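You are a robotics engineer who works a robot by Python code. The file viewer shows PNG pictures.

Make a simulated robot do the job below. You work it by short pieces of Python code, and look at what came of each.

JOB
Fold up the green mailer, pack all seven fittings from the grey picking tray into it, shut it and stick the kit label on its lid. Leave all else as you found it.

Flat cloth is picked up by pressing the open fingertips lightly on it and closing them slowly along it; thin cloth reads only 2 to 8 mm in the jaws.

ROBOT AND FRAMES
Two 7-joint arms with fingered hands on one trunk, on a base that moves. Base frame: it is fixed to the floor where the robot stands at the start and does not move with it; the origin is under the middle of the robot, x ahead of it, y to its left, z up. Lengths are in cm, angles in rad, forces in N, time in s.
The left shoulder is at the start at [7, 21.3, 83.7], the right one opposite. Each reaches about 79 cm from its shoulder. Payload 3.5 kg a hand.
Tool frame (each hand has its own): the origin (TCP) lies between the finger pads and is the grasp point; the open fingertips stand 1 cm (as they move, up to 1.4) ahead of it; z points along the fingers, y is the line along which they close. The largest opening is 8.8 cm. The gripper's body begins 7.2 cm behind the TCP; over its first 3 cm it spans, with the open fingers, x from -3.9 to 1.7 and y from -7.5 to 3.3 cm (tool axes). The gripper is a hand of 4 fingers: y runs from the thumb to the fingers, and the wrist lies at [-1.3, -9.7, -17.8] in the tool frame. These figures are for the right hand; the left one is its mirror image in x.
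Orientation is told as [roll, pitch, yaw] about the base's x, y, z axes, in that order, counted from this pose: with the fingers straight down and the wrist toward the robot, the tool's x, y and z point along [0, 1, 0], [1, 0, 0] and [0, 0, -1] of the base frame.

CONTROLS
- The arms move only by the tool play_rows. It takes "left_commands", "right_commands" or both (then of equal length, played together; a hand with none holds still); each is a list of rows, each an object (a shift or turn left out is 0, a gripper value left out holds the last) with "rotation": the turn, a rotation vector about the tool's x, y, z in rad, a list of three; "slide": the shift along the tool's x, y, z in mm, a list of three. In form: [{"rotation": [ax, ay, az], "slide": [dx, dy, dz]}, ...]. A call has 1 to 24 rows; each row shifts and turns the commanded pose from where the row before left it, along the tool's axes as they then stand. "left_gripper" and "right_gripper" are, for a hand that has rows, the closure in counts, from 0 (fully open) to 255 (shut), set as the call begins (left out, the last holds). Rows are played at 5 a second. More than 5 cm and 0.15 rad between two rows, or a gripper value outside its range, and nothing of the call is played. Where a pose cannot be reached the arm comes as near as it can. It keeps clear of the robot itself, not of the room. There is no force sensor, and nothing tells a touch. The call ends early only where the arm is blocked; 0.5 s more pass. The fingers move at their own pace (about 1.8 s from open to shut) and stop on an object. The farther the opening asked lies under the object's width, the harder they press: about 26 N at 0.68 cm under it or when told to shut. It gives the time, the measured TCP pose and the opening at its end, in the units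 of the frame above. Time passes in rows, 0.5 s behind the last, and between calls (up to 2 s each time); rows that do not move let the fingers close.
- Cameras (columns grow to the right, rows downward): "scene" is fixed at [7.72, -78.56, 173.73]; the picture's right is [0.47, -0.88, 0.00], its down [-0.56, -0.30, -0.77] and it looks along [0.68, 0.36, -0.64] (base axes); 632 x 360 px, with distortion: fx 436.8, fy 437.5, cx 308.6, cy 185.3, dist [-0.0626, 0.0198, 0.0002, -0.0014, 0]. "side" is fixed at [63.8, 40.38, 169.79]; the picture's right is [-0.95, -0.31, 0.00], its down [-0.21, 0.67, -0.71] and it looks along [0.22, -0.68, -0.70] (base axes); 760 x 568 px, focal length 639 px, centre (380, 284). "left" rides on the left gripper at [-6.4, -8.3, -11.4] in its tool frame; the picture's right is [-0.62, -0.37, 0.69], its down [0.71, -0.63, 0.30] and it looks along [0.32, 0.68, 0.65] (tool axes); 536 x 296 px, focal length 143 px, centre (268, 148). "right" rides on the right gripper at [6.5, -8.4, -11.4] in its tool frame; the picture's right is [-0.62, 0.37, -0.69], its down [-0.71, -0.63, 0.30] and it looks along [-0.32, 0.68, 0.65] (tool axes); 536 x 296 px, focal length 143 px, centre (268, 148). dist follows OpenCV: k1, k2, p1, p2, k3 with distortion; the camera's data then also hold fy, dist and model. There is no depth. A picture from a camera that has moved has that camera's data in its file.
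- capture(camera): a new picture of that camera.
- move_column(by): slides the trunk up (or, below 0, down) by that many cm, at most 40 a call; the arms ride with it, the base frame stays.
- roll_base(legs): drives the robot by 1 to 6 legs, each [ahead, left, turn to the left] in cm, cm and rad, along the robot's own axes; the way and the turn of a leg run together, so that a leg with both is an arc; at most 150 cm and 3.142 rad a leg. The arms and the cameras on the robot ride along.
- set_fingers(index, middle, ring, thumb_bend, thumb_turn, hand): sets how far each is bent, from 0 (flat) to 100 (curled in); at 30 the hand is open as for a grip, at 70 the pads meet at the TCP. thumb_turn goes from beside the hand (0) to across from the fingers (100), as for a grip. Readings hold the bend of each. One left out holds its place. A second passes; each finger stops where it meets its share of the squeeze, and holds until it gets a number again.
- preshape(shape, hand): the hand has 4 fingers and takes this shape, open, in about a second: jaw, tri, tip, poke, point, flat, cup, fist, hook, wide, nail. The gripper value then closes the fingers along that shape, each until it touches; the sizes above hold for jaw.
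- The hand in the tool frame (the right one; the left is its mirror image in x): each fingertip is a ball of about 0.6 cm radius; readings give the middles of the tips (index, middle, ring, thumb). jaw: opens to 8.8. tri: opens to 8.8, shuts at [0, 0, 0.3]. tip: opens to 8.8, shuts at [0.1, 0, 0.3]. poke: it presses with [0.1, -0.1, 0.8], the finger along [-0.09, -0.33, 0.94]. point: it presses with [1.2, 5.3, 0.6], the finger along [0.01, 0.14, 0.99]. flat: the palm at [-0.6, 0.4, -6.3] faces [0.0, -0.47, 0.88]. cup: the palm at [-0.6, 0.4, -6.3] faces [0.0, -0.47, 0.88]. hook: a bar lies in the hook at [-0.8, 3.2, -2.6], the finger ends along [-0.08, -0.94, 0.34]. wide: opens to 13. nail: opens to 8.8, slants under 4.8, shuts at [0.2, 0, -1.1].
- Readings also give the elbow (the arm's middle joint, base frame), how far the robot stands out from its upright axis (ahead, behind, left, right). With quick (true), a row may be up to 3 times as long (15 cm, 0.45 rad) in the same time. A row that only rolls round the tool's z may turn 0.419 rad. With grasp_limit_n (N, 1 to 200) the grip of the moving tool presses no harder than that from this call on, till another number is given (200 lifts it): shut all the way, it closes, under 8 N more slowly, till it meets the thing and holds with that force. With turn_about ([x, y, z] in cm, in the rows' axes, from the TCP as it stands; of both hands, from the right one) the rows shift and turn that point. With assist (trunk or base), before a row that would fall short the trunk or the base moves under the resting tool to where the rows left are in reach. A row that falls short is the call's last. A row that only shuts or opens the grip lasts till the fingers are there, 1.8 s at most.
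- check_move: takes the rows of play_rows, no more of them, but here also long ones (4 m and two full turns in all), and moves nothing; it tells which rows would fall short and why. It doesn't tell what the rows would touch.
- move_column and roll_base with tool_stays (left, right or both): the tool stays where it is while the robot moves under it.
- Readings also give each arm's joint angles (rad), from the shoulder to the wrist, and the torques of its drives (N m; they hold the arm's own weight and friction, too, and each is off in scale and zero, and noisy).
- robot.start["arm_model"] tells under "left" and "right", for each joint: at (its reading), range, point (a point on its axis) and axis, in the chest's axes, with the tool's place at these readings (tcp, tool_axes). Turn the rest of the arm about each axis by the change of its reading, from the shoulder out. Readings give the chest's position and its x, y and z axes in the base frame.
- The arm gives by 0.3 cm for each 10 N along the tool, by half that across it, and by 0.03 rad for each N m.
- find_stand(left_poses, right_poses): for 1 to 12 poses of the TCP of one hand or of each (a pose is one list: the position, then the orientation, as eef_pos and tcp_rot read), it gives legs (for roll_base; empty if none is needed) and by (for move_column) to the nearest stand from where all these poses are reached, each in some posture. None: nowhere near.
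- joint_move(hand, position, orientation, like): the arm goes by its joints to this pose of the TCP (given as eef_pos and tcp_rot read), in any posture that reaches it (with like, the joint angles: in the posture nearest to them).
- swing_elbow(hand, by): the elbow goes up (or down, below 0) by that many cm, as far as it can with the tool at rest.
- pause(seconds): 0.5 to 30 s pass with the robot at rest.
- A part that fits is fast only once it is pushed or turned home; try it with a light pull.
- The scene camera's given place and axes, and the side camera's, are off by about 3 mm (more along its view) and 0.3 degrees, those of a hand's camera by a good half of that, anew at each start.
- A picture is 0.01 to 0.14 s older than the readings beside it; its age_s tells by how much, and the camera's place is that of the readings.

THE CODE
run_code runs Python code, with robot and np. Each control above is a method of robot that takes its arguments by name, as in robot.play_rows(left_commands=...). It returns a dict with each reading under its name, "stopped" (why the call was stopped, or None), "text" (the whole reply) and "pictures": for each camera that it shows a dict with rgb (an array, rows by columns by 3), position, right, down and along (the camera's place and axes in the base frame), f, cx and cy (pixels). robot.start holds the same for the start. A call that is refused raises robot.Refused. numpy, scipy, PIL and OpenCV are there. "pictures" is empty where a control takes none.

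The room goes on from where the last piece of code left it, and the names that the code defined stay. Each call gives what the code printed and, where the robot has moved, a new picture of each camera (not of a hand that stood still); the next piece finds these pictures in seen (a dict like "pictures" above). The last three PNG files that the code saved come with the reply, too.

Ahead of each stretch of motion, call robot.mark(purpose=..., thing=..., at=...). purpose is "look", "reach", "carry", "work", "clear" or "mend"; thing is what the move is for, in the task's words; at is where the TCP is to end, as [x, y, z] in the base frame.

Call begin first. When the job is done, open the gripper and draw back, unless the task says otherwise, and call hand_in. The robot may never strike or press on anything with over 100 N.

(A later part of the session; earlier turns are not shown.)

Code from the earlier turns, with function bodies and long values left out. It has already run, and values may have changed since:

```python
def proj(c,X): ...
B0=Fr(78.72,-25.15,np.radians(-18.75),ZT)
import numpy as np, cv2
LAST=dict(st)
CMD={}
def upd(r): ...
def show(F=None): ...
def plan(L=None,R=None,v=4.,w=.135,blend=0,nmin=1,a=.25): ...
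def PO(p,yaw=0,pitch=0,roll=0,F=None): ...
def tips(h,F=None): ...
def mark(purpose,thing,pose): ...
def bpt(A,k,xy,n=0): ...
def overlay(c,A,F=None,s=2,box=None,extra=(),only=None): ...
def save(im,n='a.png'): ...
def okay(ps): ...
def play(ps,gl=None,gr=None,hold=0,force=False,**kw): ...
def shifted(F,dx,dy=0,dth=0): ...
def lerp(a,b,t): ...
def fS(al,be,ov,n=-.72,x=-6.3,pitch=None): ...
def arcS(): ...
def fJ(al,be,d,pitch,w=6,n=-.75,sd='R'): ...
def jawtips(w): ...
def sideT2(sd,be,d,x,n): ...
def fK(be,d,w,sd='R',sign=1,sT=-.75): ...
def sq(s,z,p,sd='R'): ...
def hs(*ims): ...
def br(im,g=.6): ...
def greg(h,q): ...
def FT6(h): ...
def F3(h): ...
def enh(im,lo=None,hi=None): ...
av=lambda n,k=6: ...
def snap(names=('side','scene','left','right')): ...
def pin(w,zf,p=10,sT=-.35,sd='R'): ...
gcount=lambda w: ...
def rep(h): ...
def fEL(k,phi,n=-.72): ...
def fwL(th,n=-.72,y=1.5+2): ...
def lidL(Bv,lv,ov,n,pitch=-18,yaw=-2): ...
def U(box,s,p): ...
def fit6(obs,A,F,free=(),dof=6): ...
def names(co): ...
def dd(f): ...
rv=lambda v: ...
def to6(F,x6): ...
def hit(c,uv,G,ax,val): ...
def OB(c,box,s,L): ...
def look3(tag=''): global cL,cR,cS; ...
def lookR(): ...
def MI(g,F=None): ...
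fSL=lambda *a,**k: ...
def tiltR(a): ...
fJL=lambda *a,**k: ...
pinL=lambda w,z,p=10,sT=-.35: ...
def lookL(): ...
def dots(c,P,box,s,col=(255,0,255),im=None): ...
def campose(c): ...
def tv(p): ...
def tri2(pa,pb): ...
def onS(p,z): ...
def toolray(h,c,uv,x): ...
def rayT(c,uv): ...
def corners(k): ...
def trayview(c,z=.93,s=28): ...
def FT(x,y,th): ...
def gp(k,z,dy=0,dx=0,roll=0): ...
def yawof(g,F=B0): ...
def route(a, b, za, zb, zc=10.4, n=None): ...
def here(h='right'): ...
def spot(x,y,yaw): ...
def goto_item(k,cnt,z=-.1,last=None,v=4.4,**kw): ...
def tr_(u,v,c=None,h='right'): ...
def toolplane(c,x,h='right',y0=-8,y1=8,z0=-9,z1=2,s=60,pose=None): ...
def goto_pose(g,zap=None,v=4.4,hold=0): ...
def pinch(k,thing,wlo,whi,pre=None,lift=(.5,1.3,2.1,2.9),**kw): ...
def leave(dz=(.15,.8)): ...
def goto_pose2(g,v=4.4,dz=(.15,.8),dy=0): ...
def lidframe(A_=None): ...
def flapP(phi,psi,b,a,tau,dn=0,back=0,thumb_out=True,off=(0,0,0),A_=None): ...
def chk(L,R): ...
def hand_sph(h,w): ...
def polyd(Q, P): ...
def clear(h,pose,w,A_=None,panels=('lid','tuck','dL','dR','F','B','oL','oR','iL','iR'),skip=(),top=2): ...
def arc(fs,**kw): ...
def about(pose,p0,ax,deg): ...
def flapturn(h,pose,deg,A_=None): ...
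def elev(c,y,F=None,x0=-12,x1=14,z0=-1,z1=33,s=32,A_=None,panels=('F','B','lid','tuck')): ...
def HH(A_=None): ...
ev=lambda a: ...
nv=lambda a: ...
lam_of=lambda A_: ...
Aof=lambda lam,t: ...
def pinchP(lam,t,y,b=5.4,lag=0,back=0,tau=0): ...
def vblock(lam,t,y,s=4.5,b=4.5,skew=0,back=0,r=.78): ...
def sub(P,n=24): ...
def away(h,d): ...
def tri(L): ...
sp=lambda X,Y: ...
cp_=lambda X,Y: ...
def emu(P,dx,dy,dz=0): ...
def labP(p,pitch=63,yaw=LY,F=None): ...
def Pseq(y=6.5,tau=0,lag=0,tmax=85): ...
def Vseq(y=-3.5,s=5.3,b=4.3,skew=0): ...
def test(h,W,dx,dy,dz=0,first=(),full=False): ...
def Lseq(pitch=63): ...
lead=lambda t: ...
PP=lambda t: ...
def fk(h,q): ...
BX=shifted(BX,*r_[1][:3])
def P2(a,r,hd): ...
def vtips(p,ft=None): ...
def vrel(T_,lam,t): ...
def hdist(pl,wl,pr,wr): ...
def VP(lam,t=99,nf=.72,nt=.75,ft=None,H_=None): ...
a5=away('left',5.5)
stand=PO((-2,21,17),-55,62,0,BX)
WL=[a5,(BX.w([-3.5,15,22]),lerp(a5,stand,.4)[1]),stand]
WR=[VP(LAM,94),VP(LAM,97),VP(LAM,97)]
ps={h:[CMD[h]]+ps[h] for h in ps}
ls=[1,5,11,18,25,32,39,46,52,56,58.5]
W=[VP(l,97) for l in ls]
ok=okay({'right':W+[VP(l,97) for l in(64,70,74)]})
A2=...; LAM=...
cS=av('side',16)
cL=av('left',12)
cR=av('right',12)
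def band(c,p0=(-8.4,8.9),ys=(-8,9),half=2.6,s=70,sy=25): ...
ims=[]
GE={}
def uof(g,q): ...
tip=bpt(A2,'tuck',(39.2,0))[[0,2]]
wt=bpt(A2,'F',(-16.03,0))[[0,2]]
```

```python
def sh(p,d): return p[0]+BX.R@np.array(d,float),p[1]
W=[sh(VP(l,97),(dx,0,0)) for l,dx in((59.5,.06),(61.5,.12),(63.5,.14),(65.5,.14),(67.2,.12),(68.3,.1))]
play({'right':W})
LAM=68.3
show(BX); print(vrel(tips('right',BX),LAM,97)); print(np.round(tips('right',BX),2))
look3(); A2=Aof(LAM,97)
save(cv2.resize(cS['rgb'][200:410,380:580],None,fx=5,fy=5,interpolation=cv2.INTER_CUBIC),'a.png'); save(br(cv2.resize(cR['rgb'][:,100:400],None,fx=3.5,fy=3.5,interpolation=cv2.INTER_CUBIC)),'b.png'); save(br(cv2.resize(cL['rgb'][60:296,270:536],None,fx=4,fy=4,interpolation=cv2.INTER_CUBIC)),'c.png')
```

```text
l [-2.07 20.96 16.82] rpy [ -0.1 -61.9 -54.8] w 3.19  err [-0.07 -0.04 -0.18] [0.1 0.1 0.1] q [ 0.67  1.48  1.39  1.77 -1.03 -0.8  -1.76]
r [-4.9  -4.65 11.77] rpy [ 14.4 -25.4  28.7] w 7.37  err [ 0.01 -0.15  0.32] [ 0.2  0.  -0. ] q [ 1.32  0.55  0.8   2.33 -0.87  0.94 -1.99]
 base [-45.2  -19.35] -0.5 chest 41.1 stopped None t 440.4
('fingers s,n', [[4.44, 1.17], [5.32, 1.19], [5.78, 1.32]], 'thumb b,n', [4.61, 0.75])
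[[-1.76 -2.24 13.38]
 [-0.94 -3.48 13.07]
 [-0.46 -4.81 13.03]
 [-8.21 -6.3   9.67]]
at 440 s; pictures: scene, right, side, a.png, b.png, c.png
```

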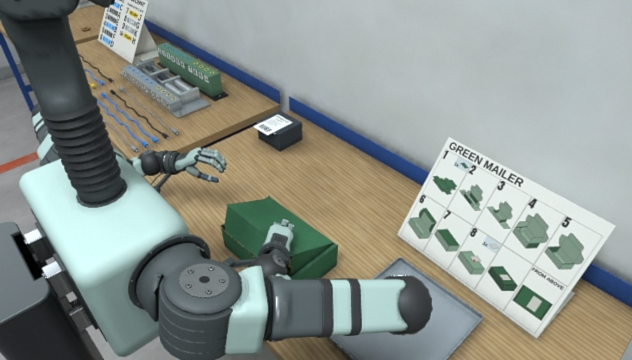

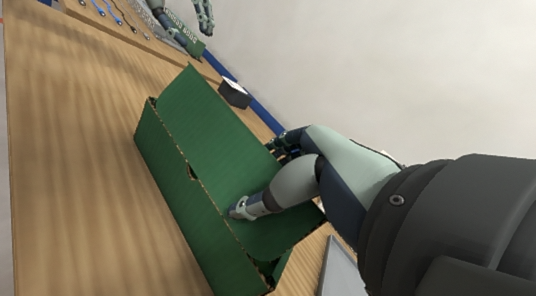

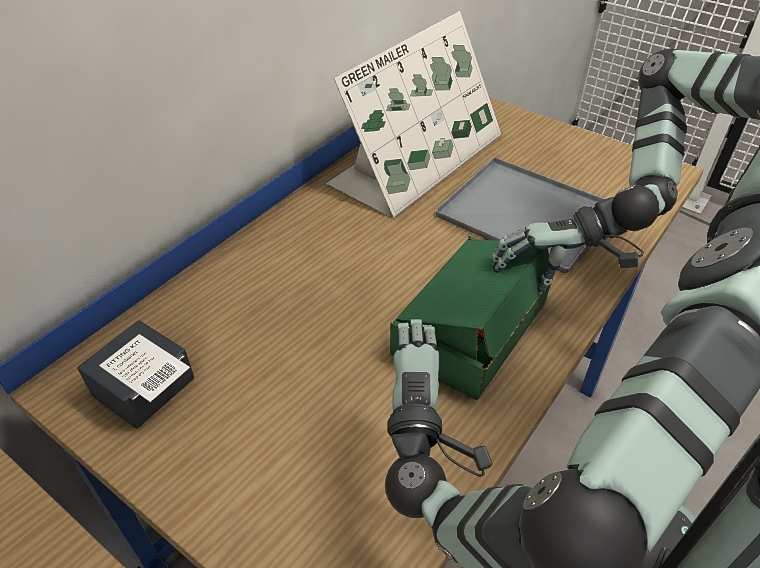

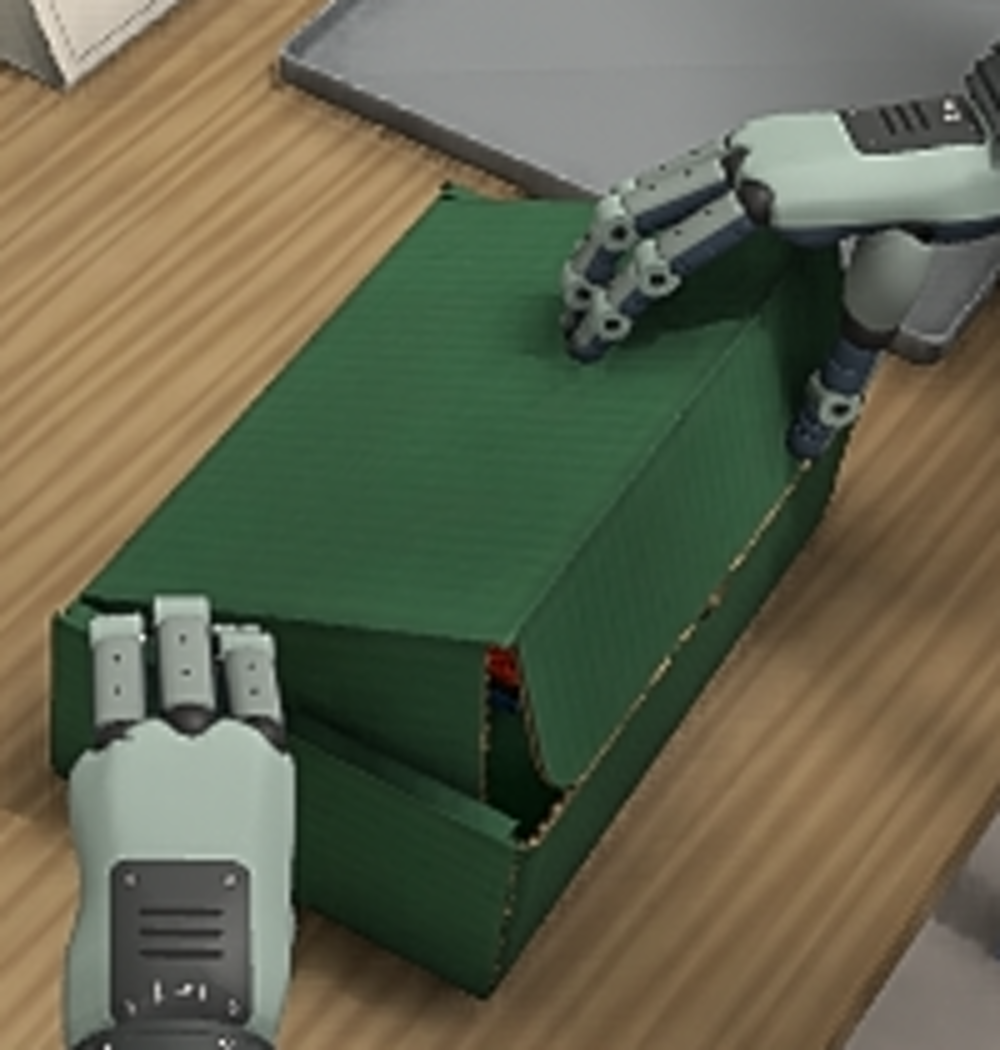

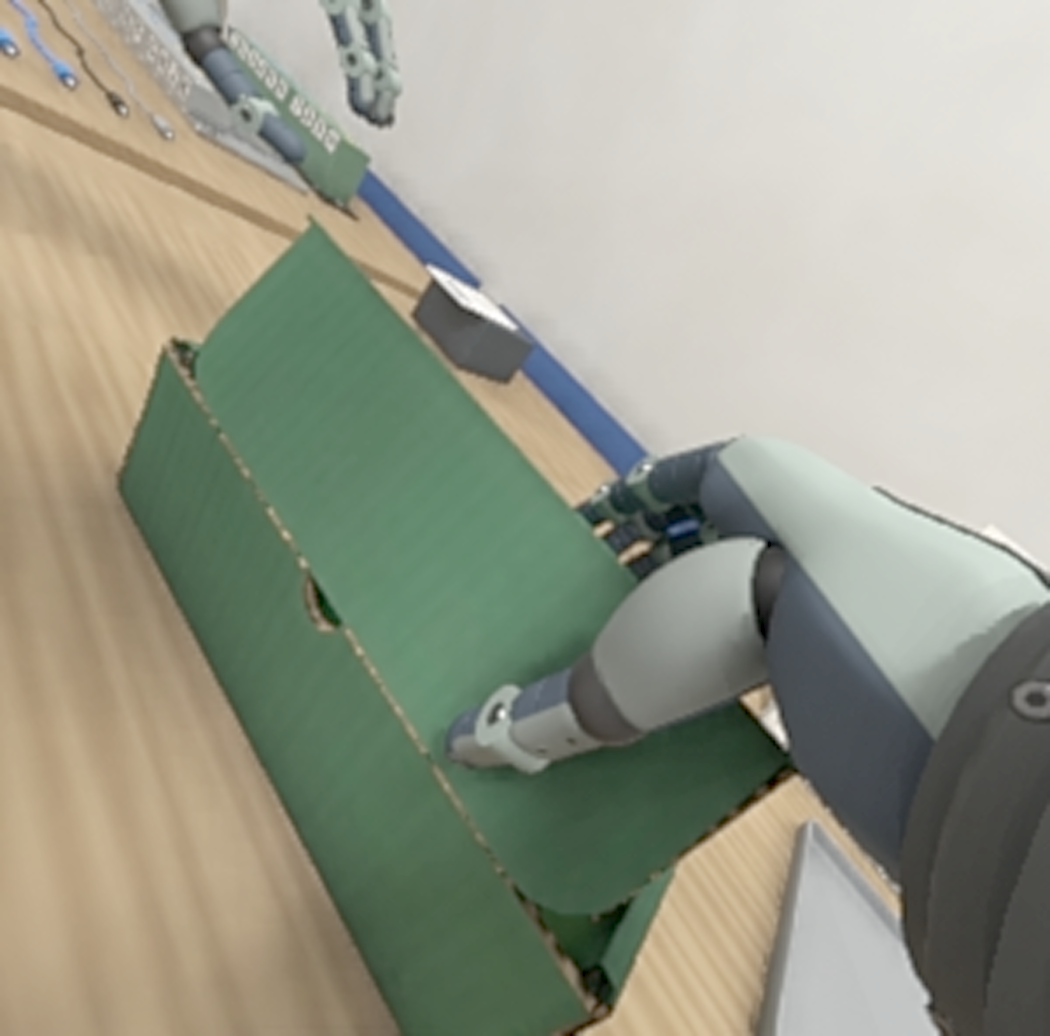

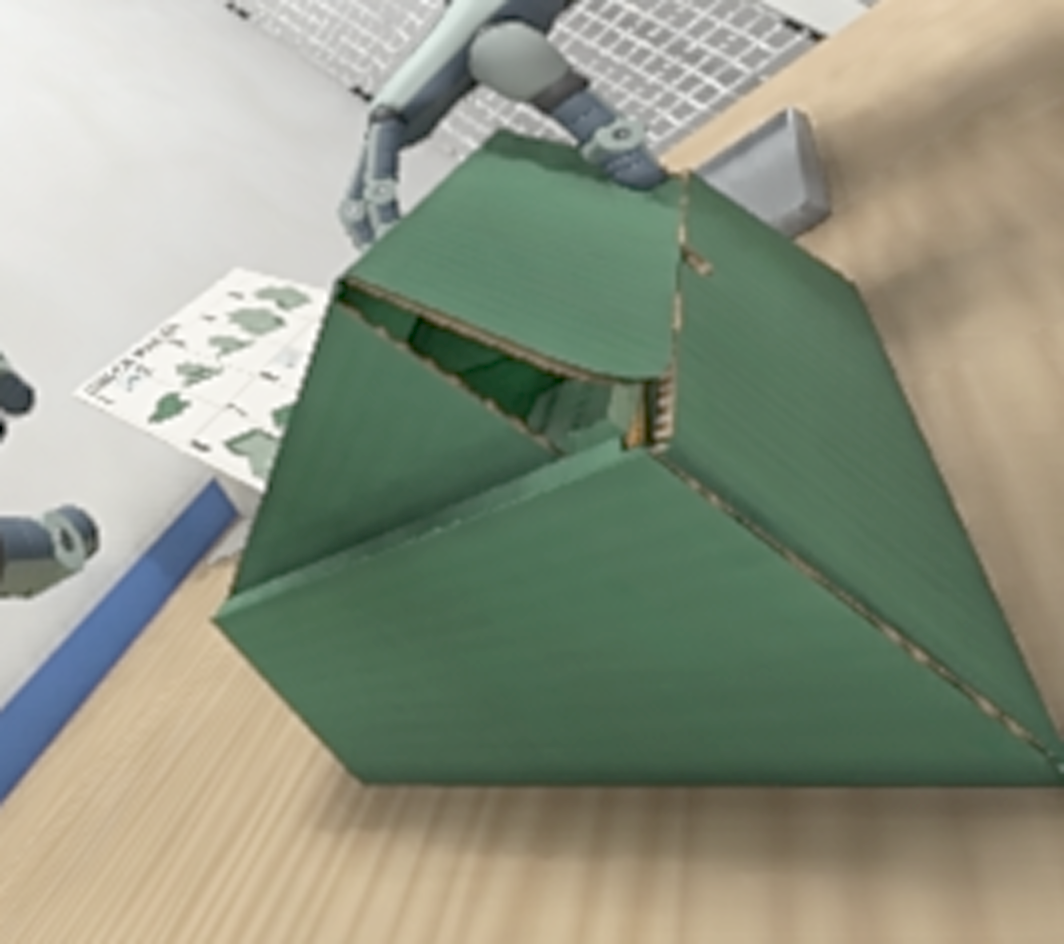

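```python
cS=av('side',16); cL=av('left',12); cR=av('right',12); cC=av('scene',12)
ims=[];GE={}
for nm,c in(('side',cS),('left',cL),('right',cR)):
    im,g=band(c,p0=(-8.2,8.0),ys=(-12,13),half=1.5,s=120,sy=18); ims.append(im); GE[nm]=g
save(cv2.resize(np.hstack(ims),None,fx=1.1,fy=2,interpolation=cv2.INTER_LINEAR),'a.png')
obs=OB(cS,(380,200),5,[('base',(-8.2,12.78),(485,997)),('base',(8.2,12.78),(53,768)),('base',(-8.2,-12.78),(826,520)),('lid',(32,11.75),(508,645)),('lid',(16.05,11.75),(85,597)),('lid',(16.05,-11.75),(452,198)),('tuck',(39.2,9.4),(578,785))])
obs+=OB(cR,(100,0),3.5,[('base',(-8.2,12.78),(119,483)),('F',(-16.03,12.58),(168,343)),('F',(-16.03,-12.58),(592,1018)),('lid',(32,11.75),(312,220)),('lid',(32,-11.75),(795,768))])
obs+=OB(cL,(270,60),4,[('base',(8.2,12.78),(364,783)),('base',(-8.2,-12.78),(855,283)),('F',(-16.03,12.58),(661,452)),('F',(-16.03,-12.58),(688,172)),('lid',(32,11.75),(342,283)),('lid',(32,-11.75),(498,131)),('lid',(16.05,11.75),(232,594))])
r_=fit6(obs,Aof(65,97),BX,free=('B','lid','tuck','F'),dof=3)
A4=r_[0]; B4=shifted(BX,*r_[1][:3]); print(lam_of(A4),np.round(HH(A4),2),np.round(bpt(A4,'tuck',(39.2,0)),2),np.round(bpt(A4,'F',(-16.03,5)),2))
save(overlay(cS,A4,B4,5,(380,200,580,410)),'b.png'); save(br(overlay(cL,A4,B4,4,(270,60,536,296))),'c.png')
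print(LAST['right_joint torques'],LAST['right_fingertips'],LAST['right_bend'])
```

```text
dx,dy,dth,dz,ry,rx [0.45 0.12 1.01] {'B': np.float64(90.4), 'lid': np.float64(65.1), 'tuck': np.float64(95.2), 'F': np.float64(87.1)}
res [-0.4 -0.3  0.1 -0.5 -0.8 -0.7 -2.2  0.4 -1.8 -1.3 -3.6  0.4  0.2 -0.8 -0.8  0.6 -1.  -1.4 -0.2 -1.3 -1.4 -0.5  0.8  3.8 -1.2 -1.5  0.2 -1.6 -0.3 -5.2 -0.8
 -2.9 -0.7 -0.5  1.5 -2.  -2.7  0.7]
65.49485036944503 [8.14 0.   8.05] [-8.75  0.    7.87] [-8.6   5.    8.02]
[6.47, 0.48, 0.57, 1.63, 0.74, 0.58, -0.22] [[0.53, 4.23, 0.37], [-0.99, 4.21, 0.32], [-2.33, 3.99, -0.08], [0.05, -4.24, 0.34]] [37.0, 37.0, 39.0, 36.0, 98.0]
at 440 s; pictures: a.png, b.png, c.png
```

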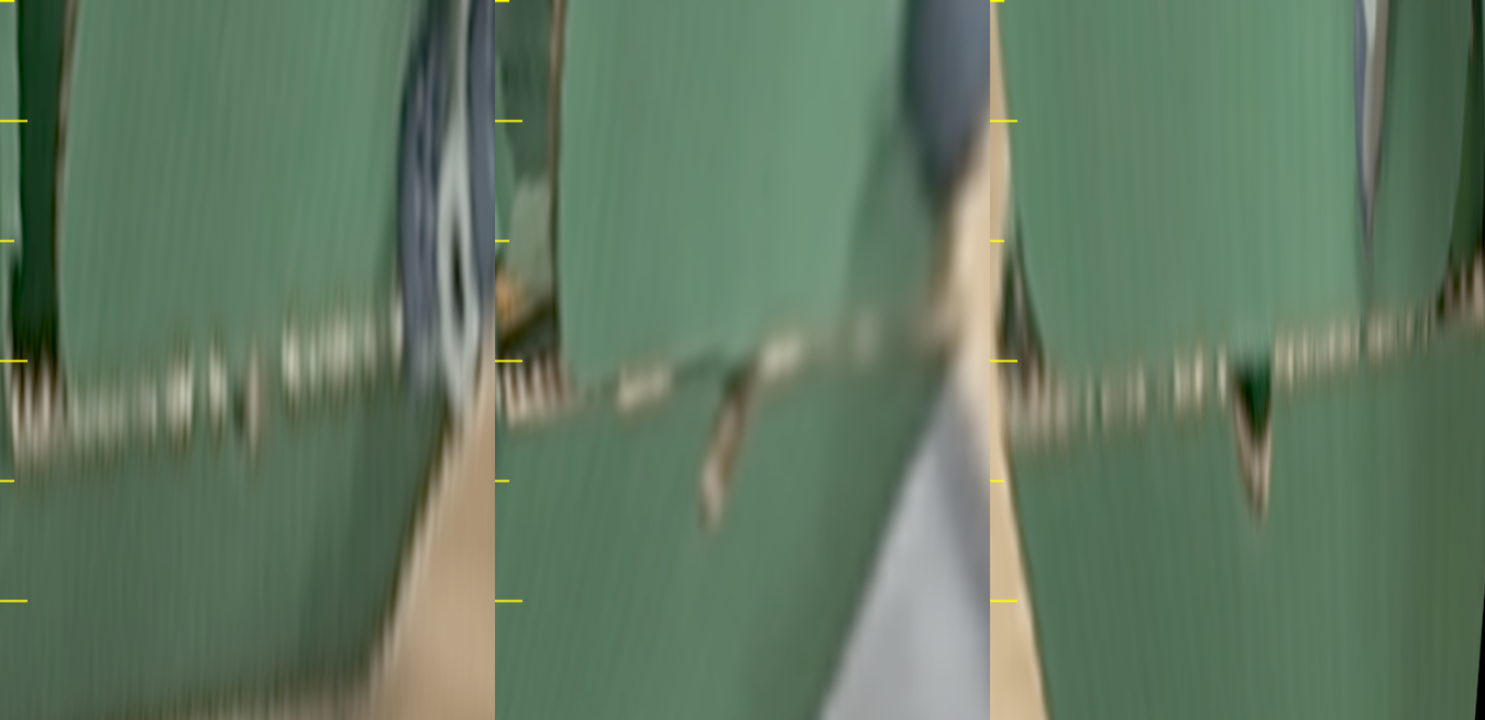

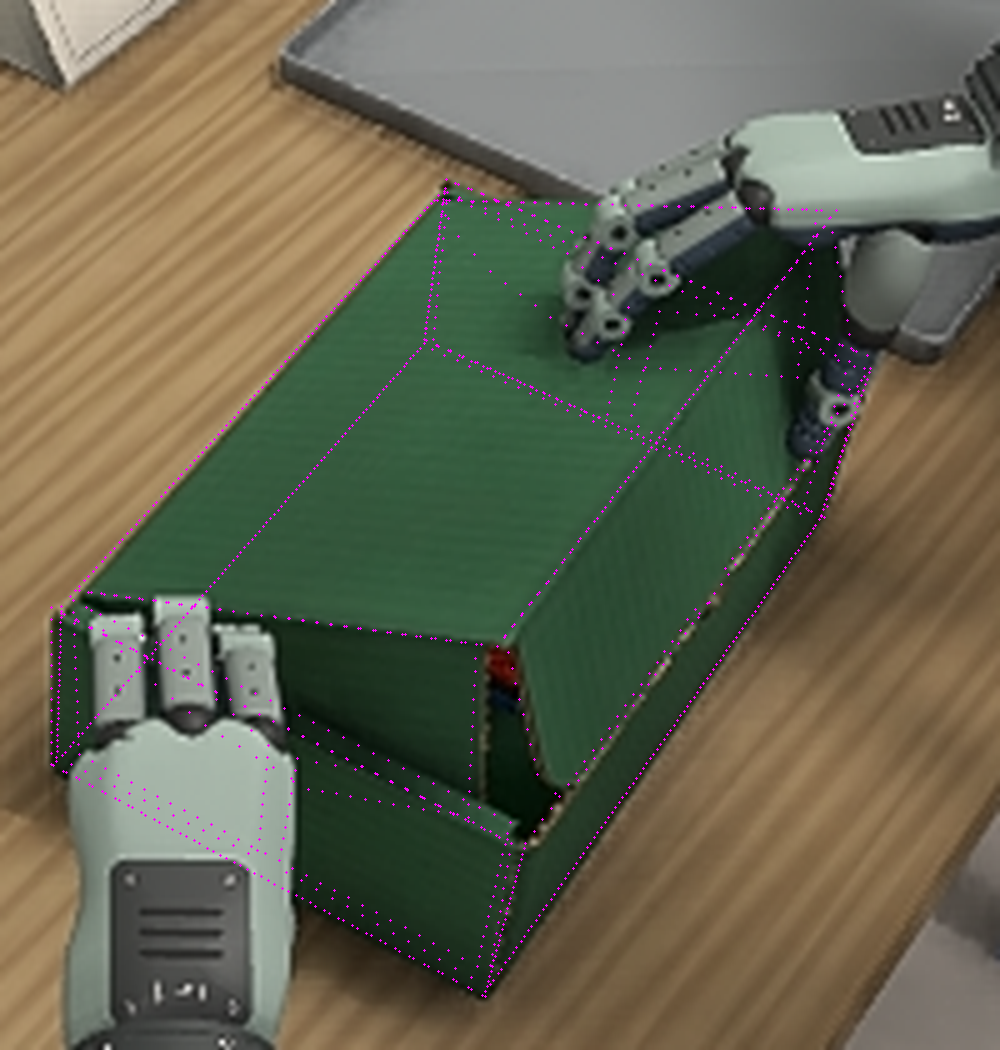

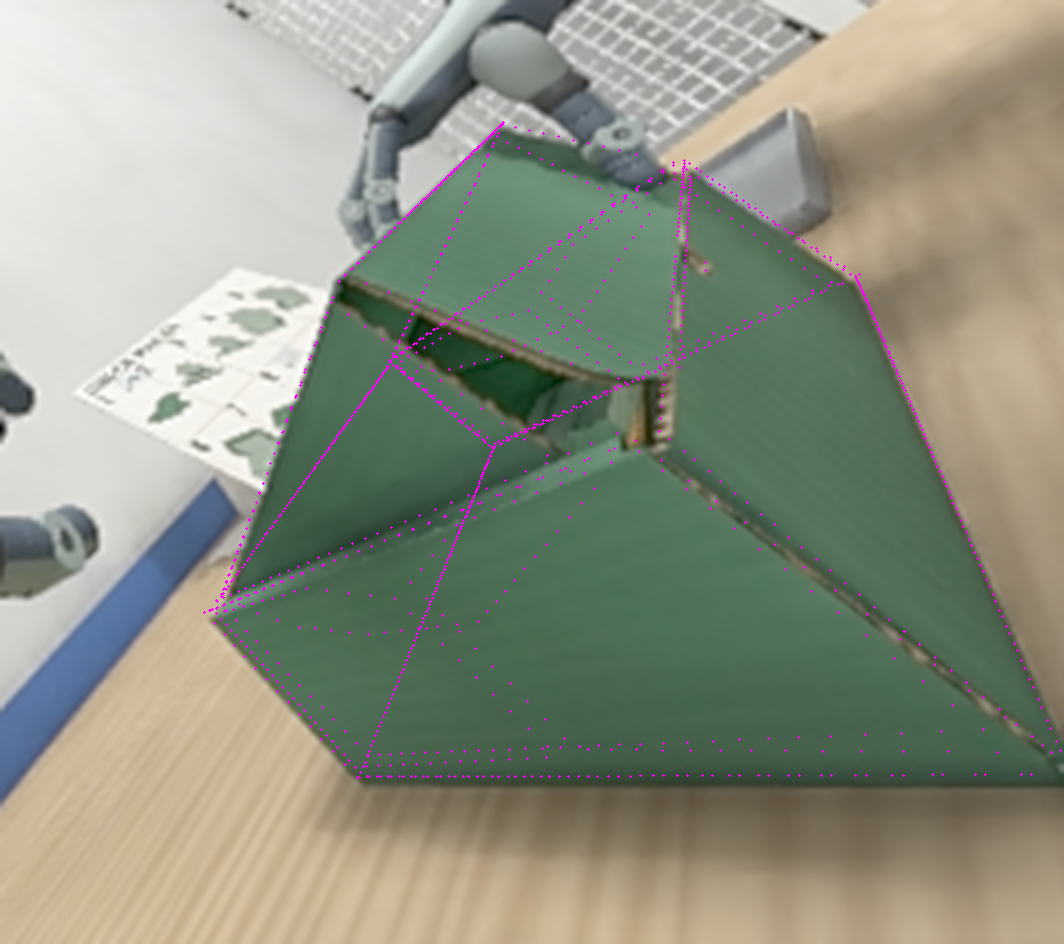

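```python
A=A4; BX=B4
mark('mend','front tuck of the mailer lid',CMD['right'])
r=robot.set_fingers(thumb_bend=42,hand='right'); upd(r)
show(BX); print(LAST['right_fingertips'],LAST['right_bend'],LAST['right_joint torques']); print(np.round(tips('right',BX),2))
cS=av('side',12); cL=av('left',8); cR=av('right',8)
ims=[]
for nm,c in(('side',cS),('left',cL),('right',cR)): ims.append(band(c,p0=(-8.6,8.0),ys=(-12,13),half=1.5,s=120,sy=18)[0])
save(cv2.resize(np.hstack(ims),None,fx=1.1,fy=2,interpolation=cv2.INTER_LINEAR),'a.png')
save(overlay(cS,A4,B4,5,(380,200,580,410)),'b.png'); save(br(cv2.resize(cL['rgb'][60:296,270:536],None,fx=4,fy=4,interpolation=cv2.INTER_CUBIC)),'c.png')
```

```text
l [-2.17 20.86 16.84] rpy [ -0.2 -62.  -56. ] w 3.19  err [-0.09 -0.06 -0.16] [-0.   0.1 -0.1] q [ 0.68  1.48  1.39  1.77 -1.03 -0.8  -1.76]
r [-5.34 -4.71 11.73] rpy [ 14.6 -25.6  27.6] w 6.76  err [ 0.1  -0.19  0.28] [ 0.4 -0.1 -0.1] q [ 1.31  0.55  0.8   2.33 -0.89  0.93 -2.01]
 base [-45.2  -19.35] -0.5 chest 41.1 stopped None t 441.4
[[0.44, 4.29, 0.34], [-1.04, 4.37, 0.32], [-2.32, 4.11, -0.01], [0.17, -3.97, 0.2]] [37.0, 37.0, 39.0, 42.0, 98.0] [7.34, 0.92, 1.44, 0.91, 0.28, 0.36, -0.09]
[[-2.06 -2.43 13.38]
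 [-1.2  -3.6  13.1 ]
 [-0.79 -4.88 12.99]
 [-8.55 -6.15  9.88]]
at 441 s; pictures: scene, right, side, a.png, b.png, c.png
```

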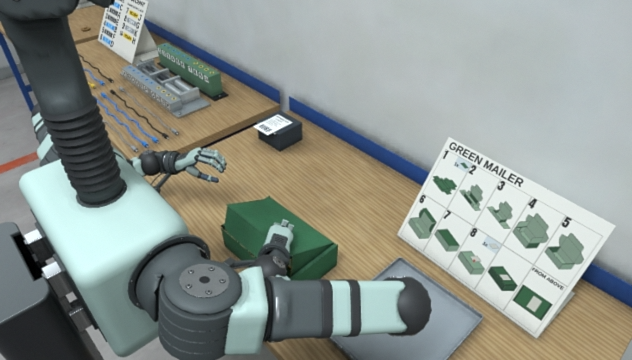

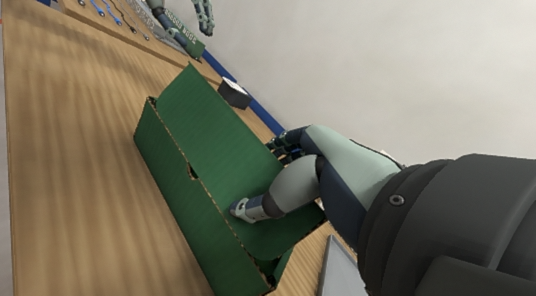

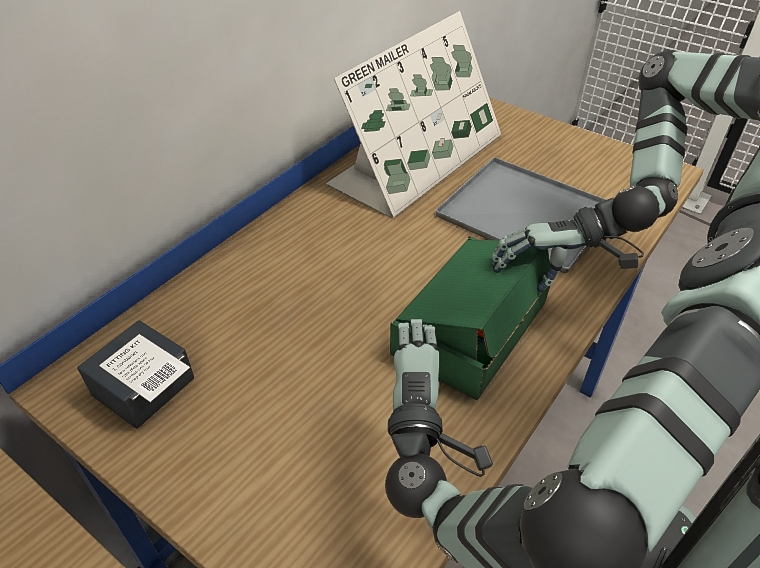

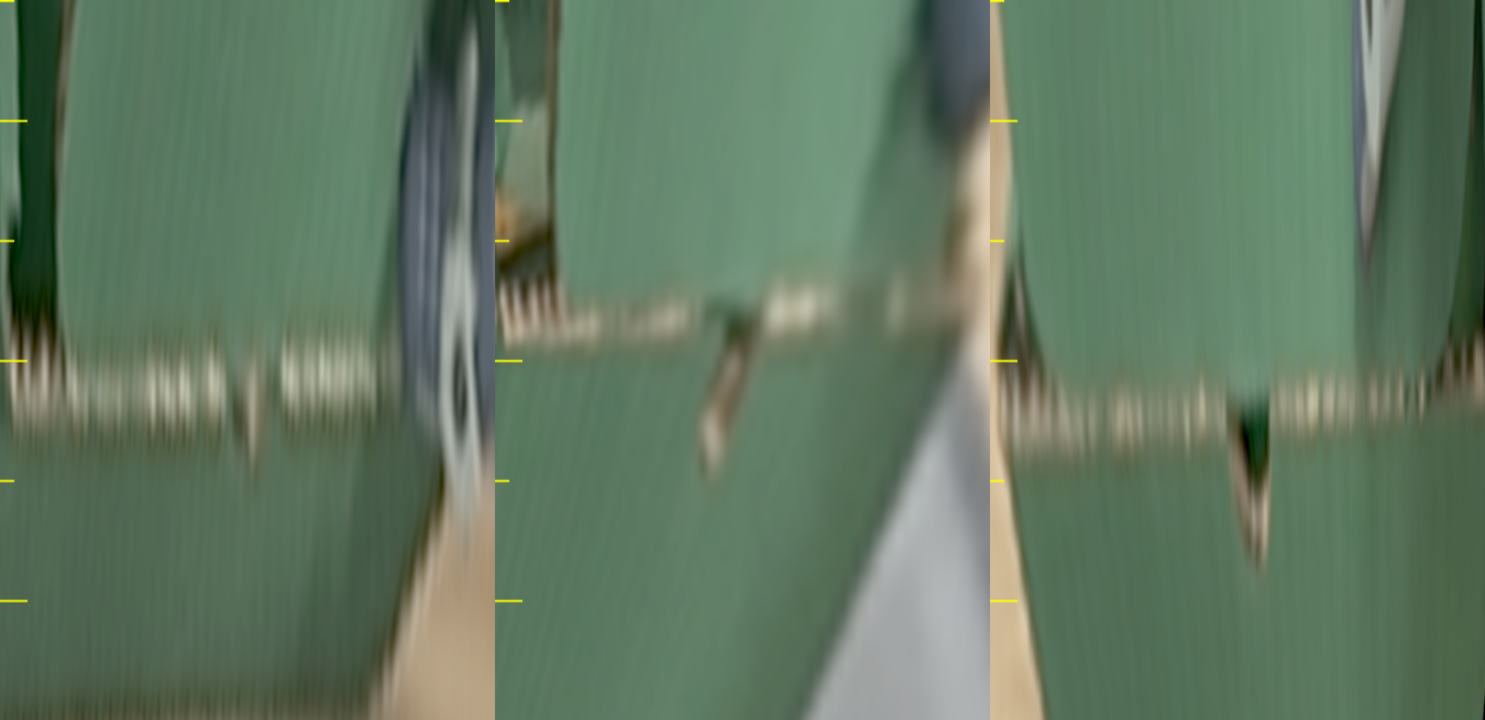

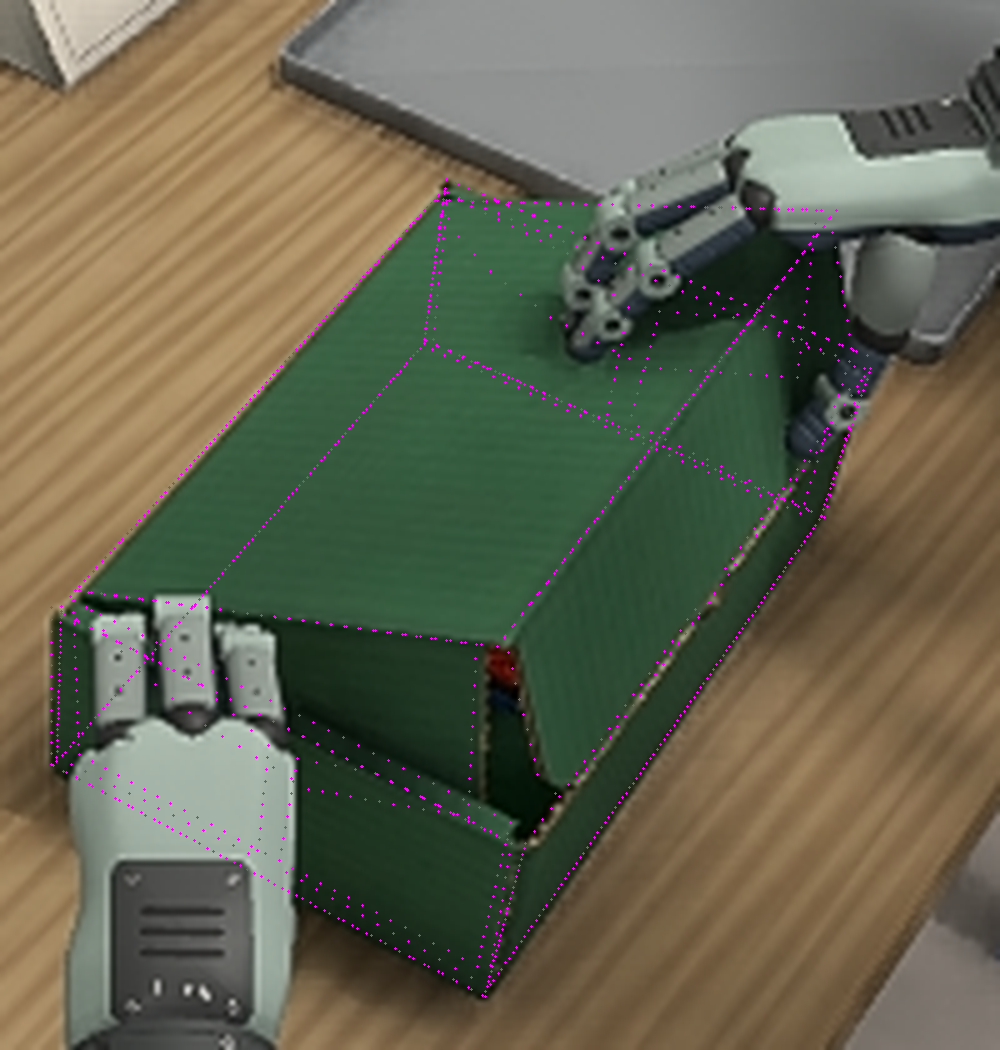

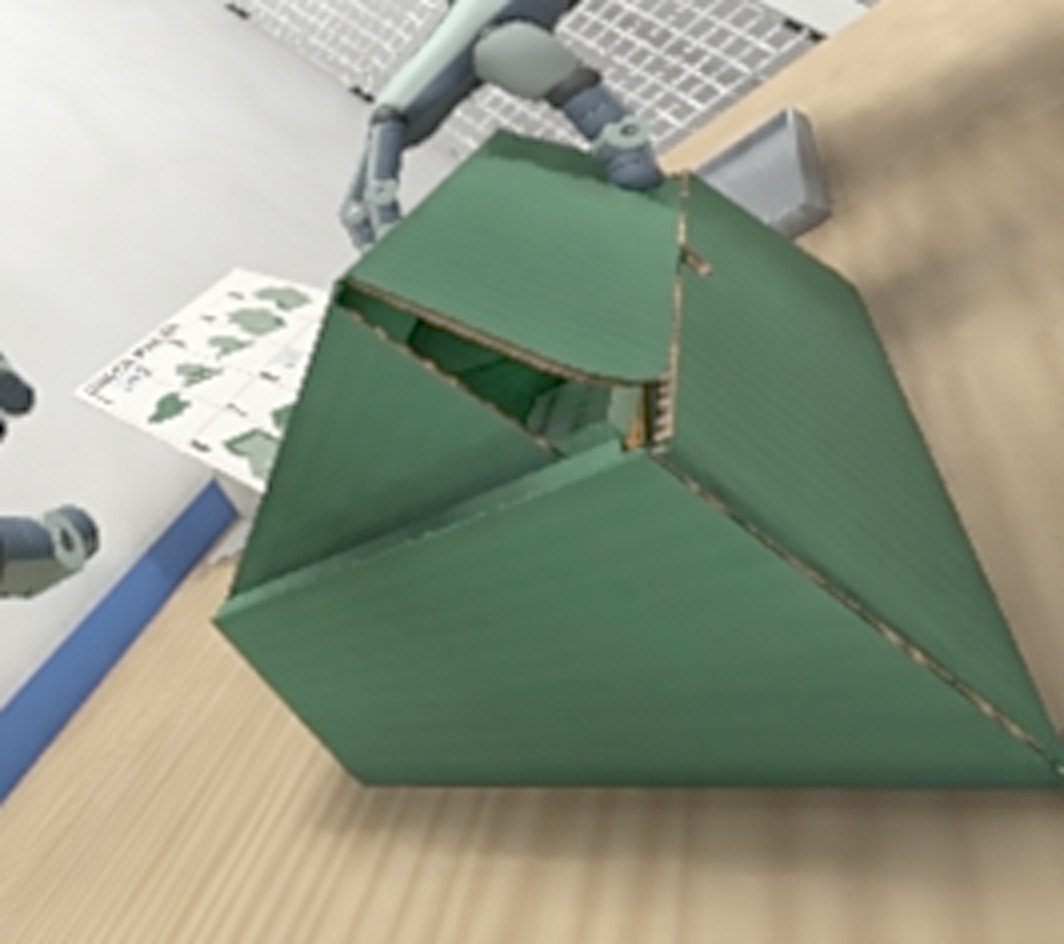

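```python
r=robot.set_fingers(thumb_bend=47,hand='right'); upd(r)
show(BX); print(LAST['right_fingertips'],LAST['right_bend'],LAST['right_joint torques']); print(np.round(tips('right',BX),2))
cS=av('side',12); cL=av('left',8); cR=av('right',8)
ims=[]
for nm,c in(('side',cS),('left',cL),('right',cR)): ims.append(band(c,p0=(-8.6,8.0),ys=(-12,13),half=1.5,s=120,sy=18)[0])
save(cv2.resize(np.hstack(ims),None,fx=1.1,fy=2,interpolation=cv2.INTER_LINEAR),'a.png')
save(overlay(cS,A4,B4,5,(380,200,580,410)),'b.png'); save(br(cv2.resize(cL['rgb'][60:296,270:536],None,fx=4,fy=4,interpolation=cv2.INTER_CUBIC)),'c.png')
```

```text
l [-2.13 20.88 16.83] rpy [ -0.3 -61.9 -55.9] w 3.19  err [-0.05 -0.04 -0.17] [ 0.   0.2 -0.2] q [ 0.68  1.48  1.39  1.77 -1.03 -0.8  -1.76]
r [-5.35 -4.67 11.46] rpy [ 14.3 -25.4  27.8] w 4.64  err [ 0.09 -0.15  0.01] [ 0.1 -0.   0.1] q [ 1.3   0.55  0.79  2.33 -0.88  0.93 -2.01]
 base [-45.2  -19.35] -0.5 chest 41.1 stopped None t 442.2
[[0.48, 4.09, 0.35], [-0.96, 4.07, 0.34], [-2.24, 4.08, 0.0], [0.3, -1.97, 0.26]] [38.0, 38.0, 39.0, 56.0, 98.0] [9.66, 1.34, 3.66, 1.87, -0.72, -0.15, -0.03]
[[-2.26 -2.42 13.01]
 [-1.49 -3.59 12.69]
 [-0.87 -4.76 12.71]
 [-7.02 -5.16 10.46]]
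at 442 s; pictures: scene, right, side, a.png, b.png, c.png
```

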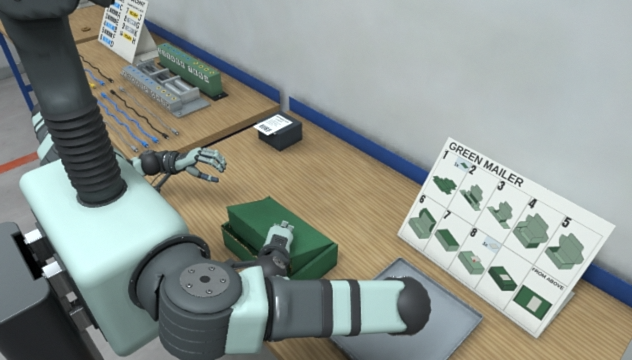

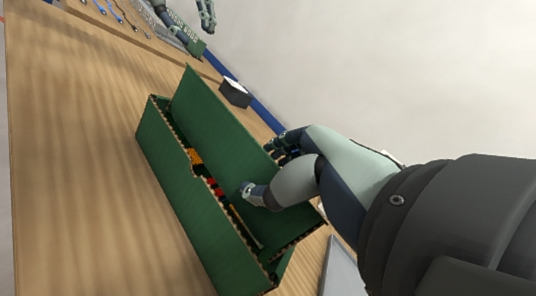

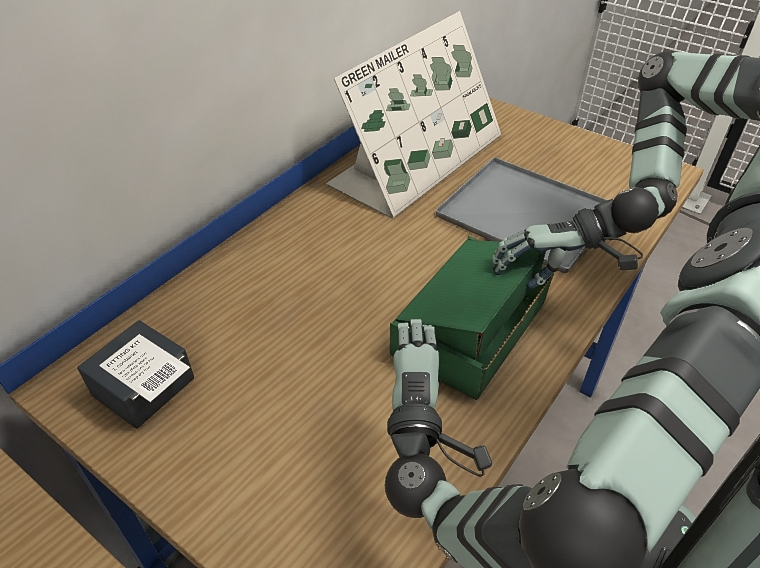

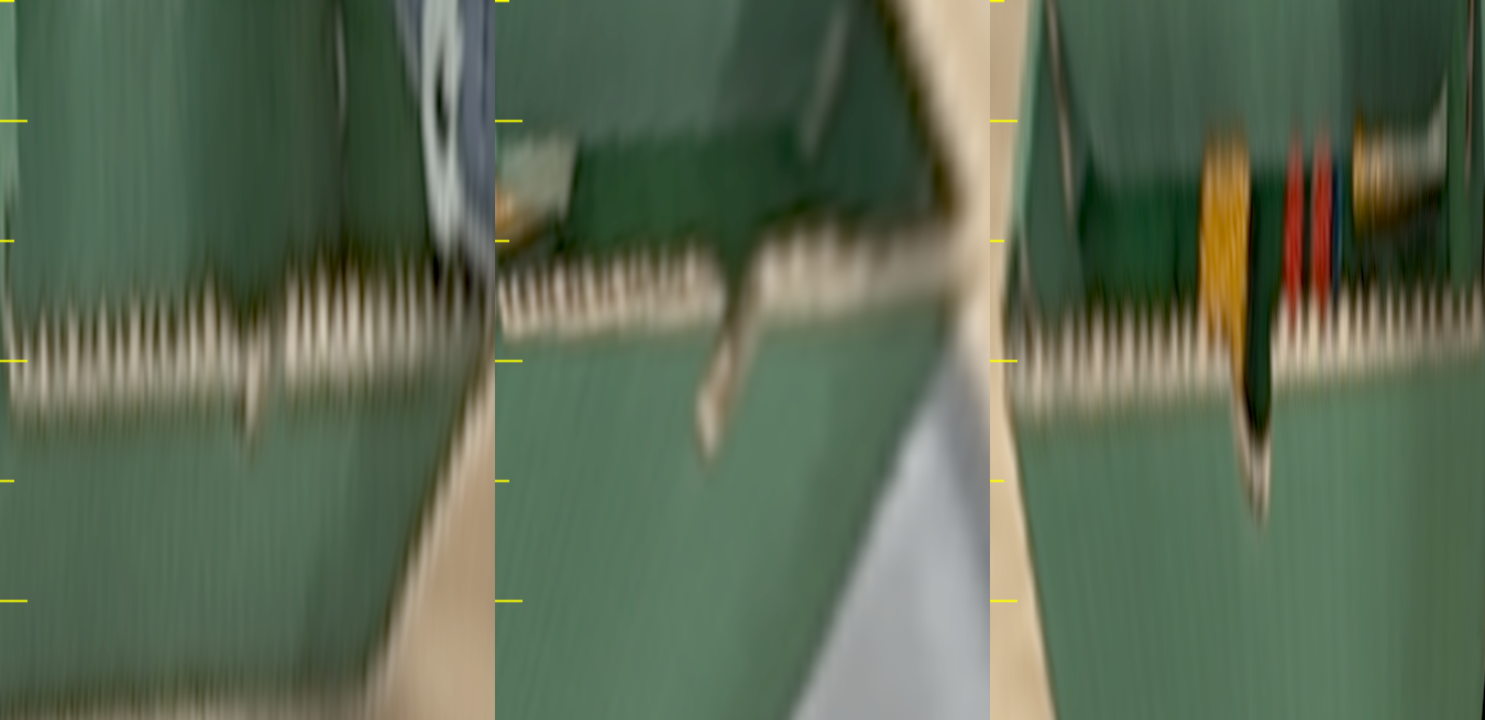

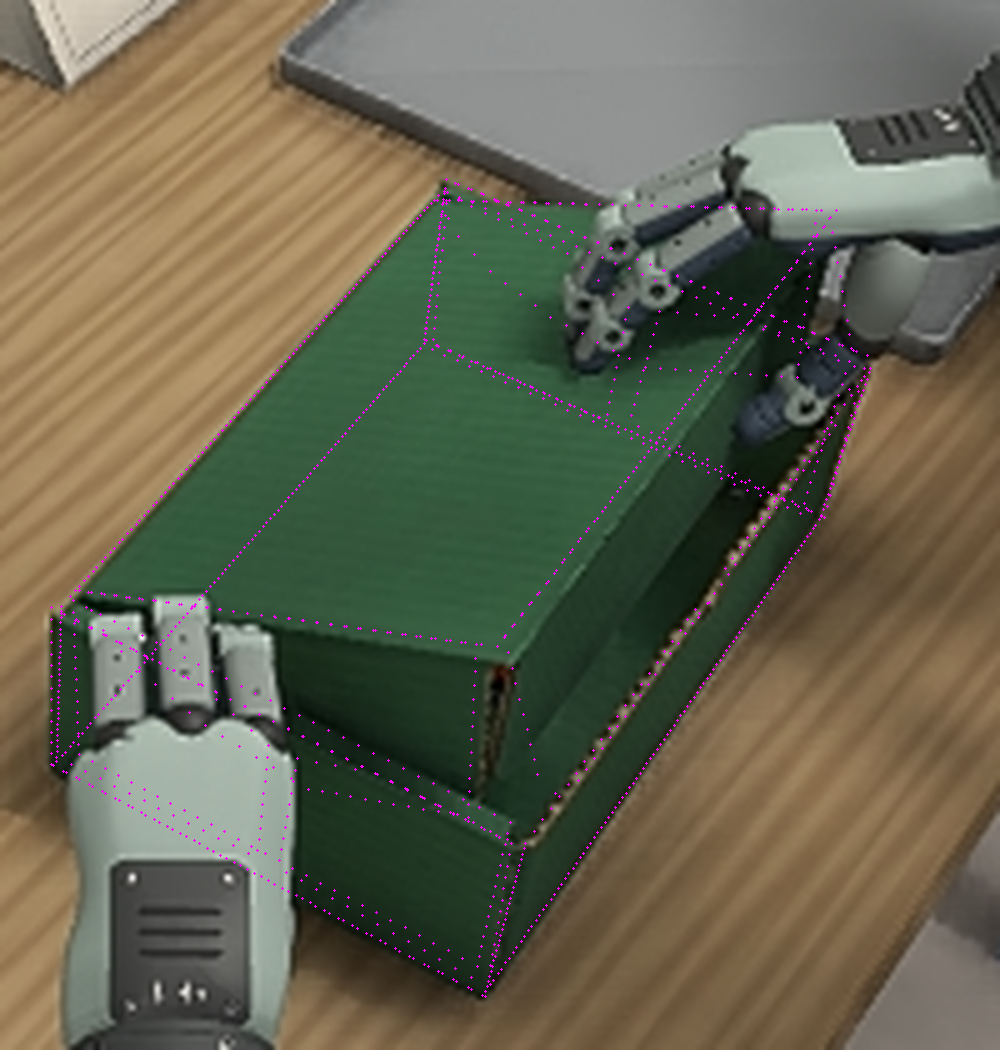

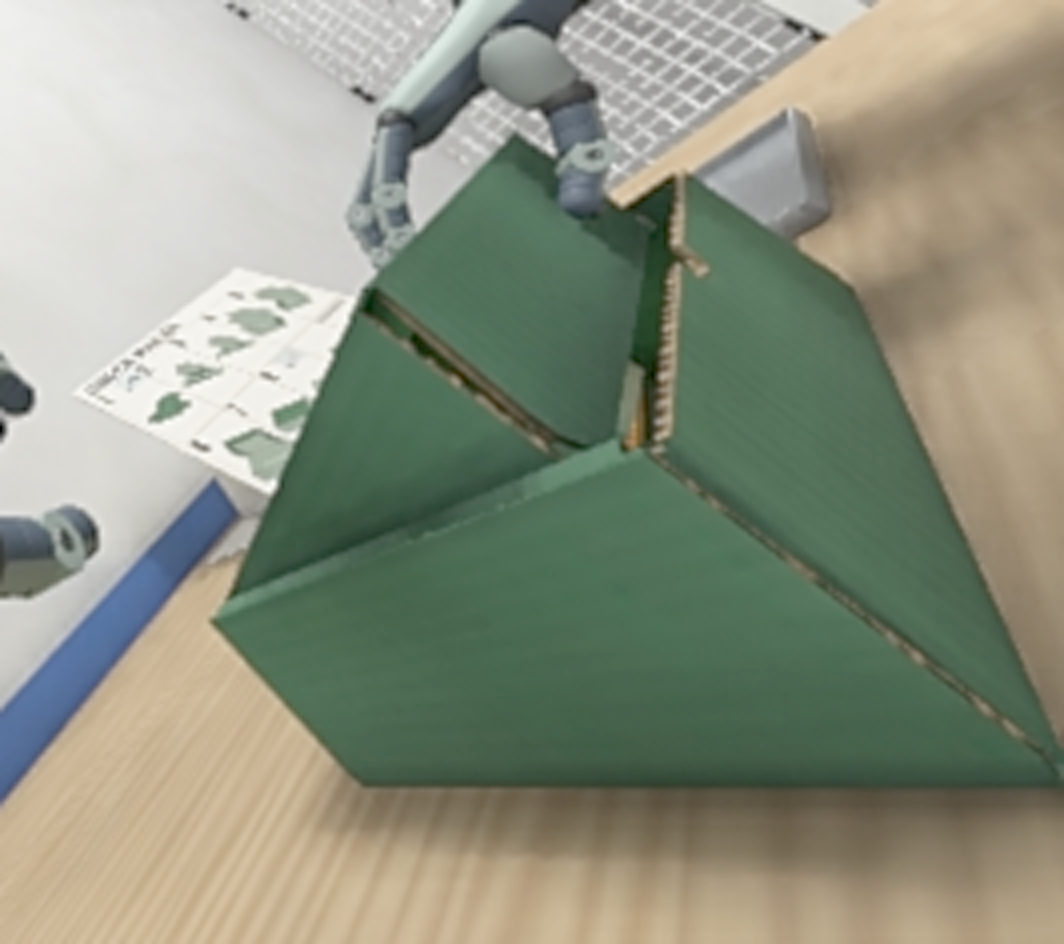

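```python
cS0,cL0,cR0=cS,cL,cR
r=robot.set_fingers(thumb_bend=30,hand='right'); upd(r)
show(BX); print(LAST['right_fingertips'],LAST['right_bend']); print(np.round(tips('right',BX),2))
cS=av('side',12); cL=av('left',8); cR=av('right',8)
save(overlay(cS,A4,B4,5,(380,200,580,410)),'b.png'); save(br(cv2.resize(cL['rgb'][60:296,270:536],None,fx=4,fy=4,interpolation=cv2.INTER_CUBIC)),'c.png')
A5=dict(A4,lid=67.8,tuck=116)
save(np.hstack([br(overlay(cR0,A5,B4,3,(100,0,400,296),only=('tuck','lid','F'))),cv2.resize(br(overlay(cL0,A5,B4,6,(340,80,470,200),only=('tuck','lid','F'))),(962,888))]),'a.png')
```

```text
l [-2.09 20.92 16.81] rpy [ -0.3 -61.9 -55.9] w 3.19  err [-0.01 -0.01 -0.19] [ 0.   0.2 -0.2] q [ 0.68  1.48  1.39  1.77 -1.03 -0.8  -1.76]
r [-5.39 -4.62 11.4 ] rpy [ 14.3 -25.2  27.9] w 7.35  err [ 0.05 -0.1  -0.05] [-0.1  0.2  0.1] q [ 1.31  0.55  0.79  2.33 -0.87  0.93 -2.  ]
 base [-45.2  -19.35] -0.5 chest 41.1 stopped None t 443.6
[[0.48, 4.09, 0.35], [-1.02, 4.14, 0.35], [-2.24, 4.08, 0.0], [-0.21, -4.59, 0.25]] [38.0, 38.0, 40.0, 36.0, 99.0]
[[-2.29 -2.36 12.94]
 [-1.43 -3.55 12.63]
 [-0.9  -4.7  12.63]
 [-8.88 -6.63  9.18]]
at 444 s; pictures: scene, right, side, b.png, c.png, a.png
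```

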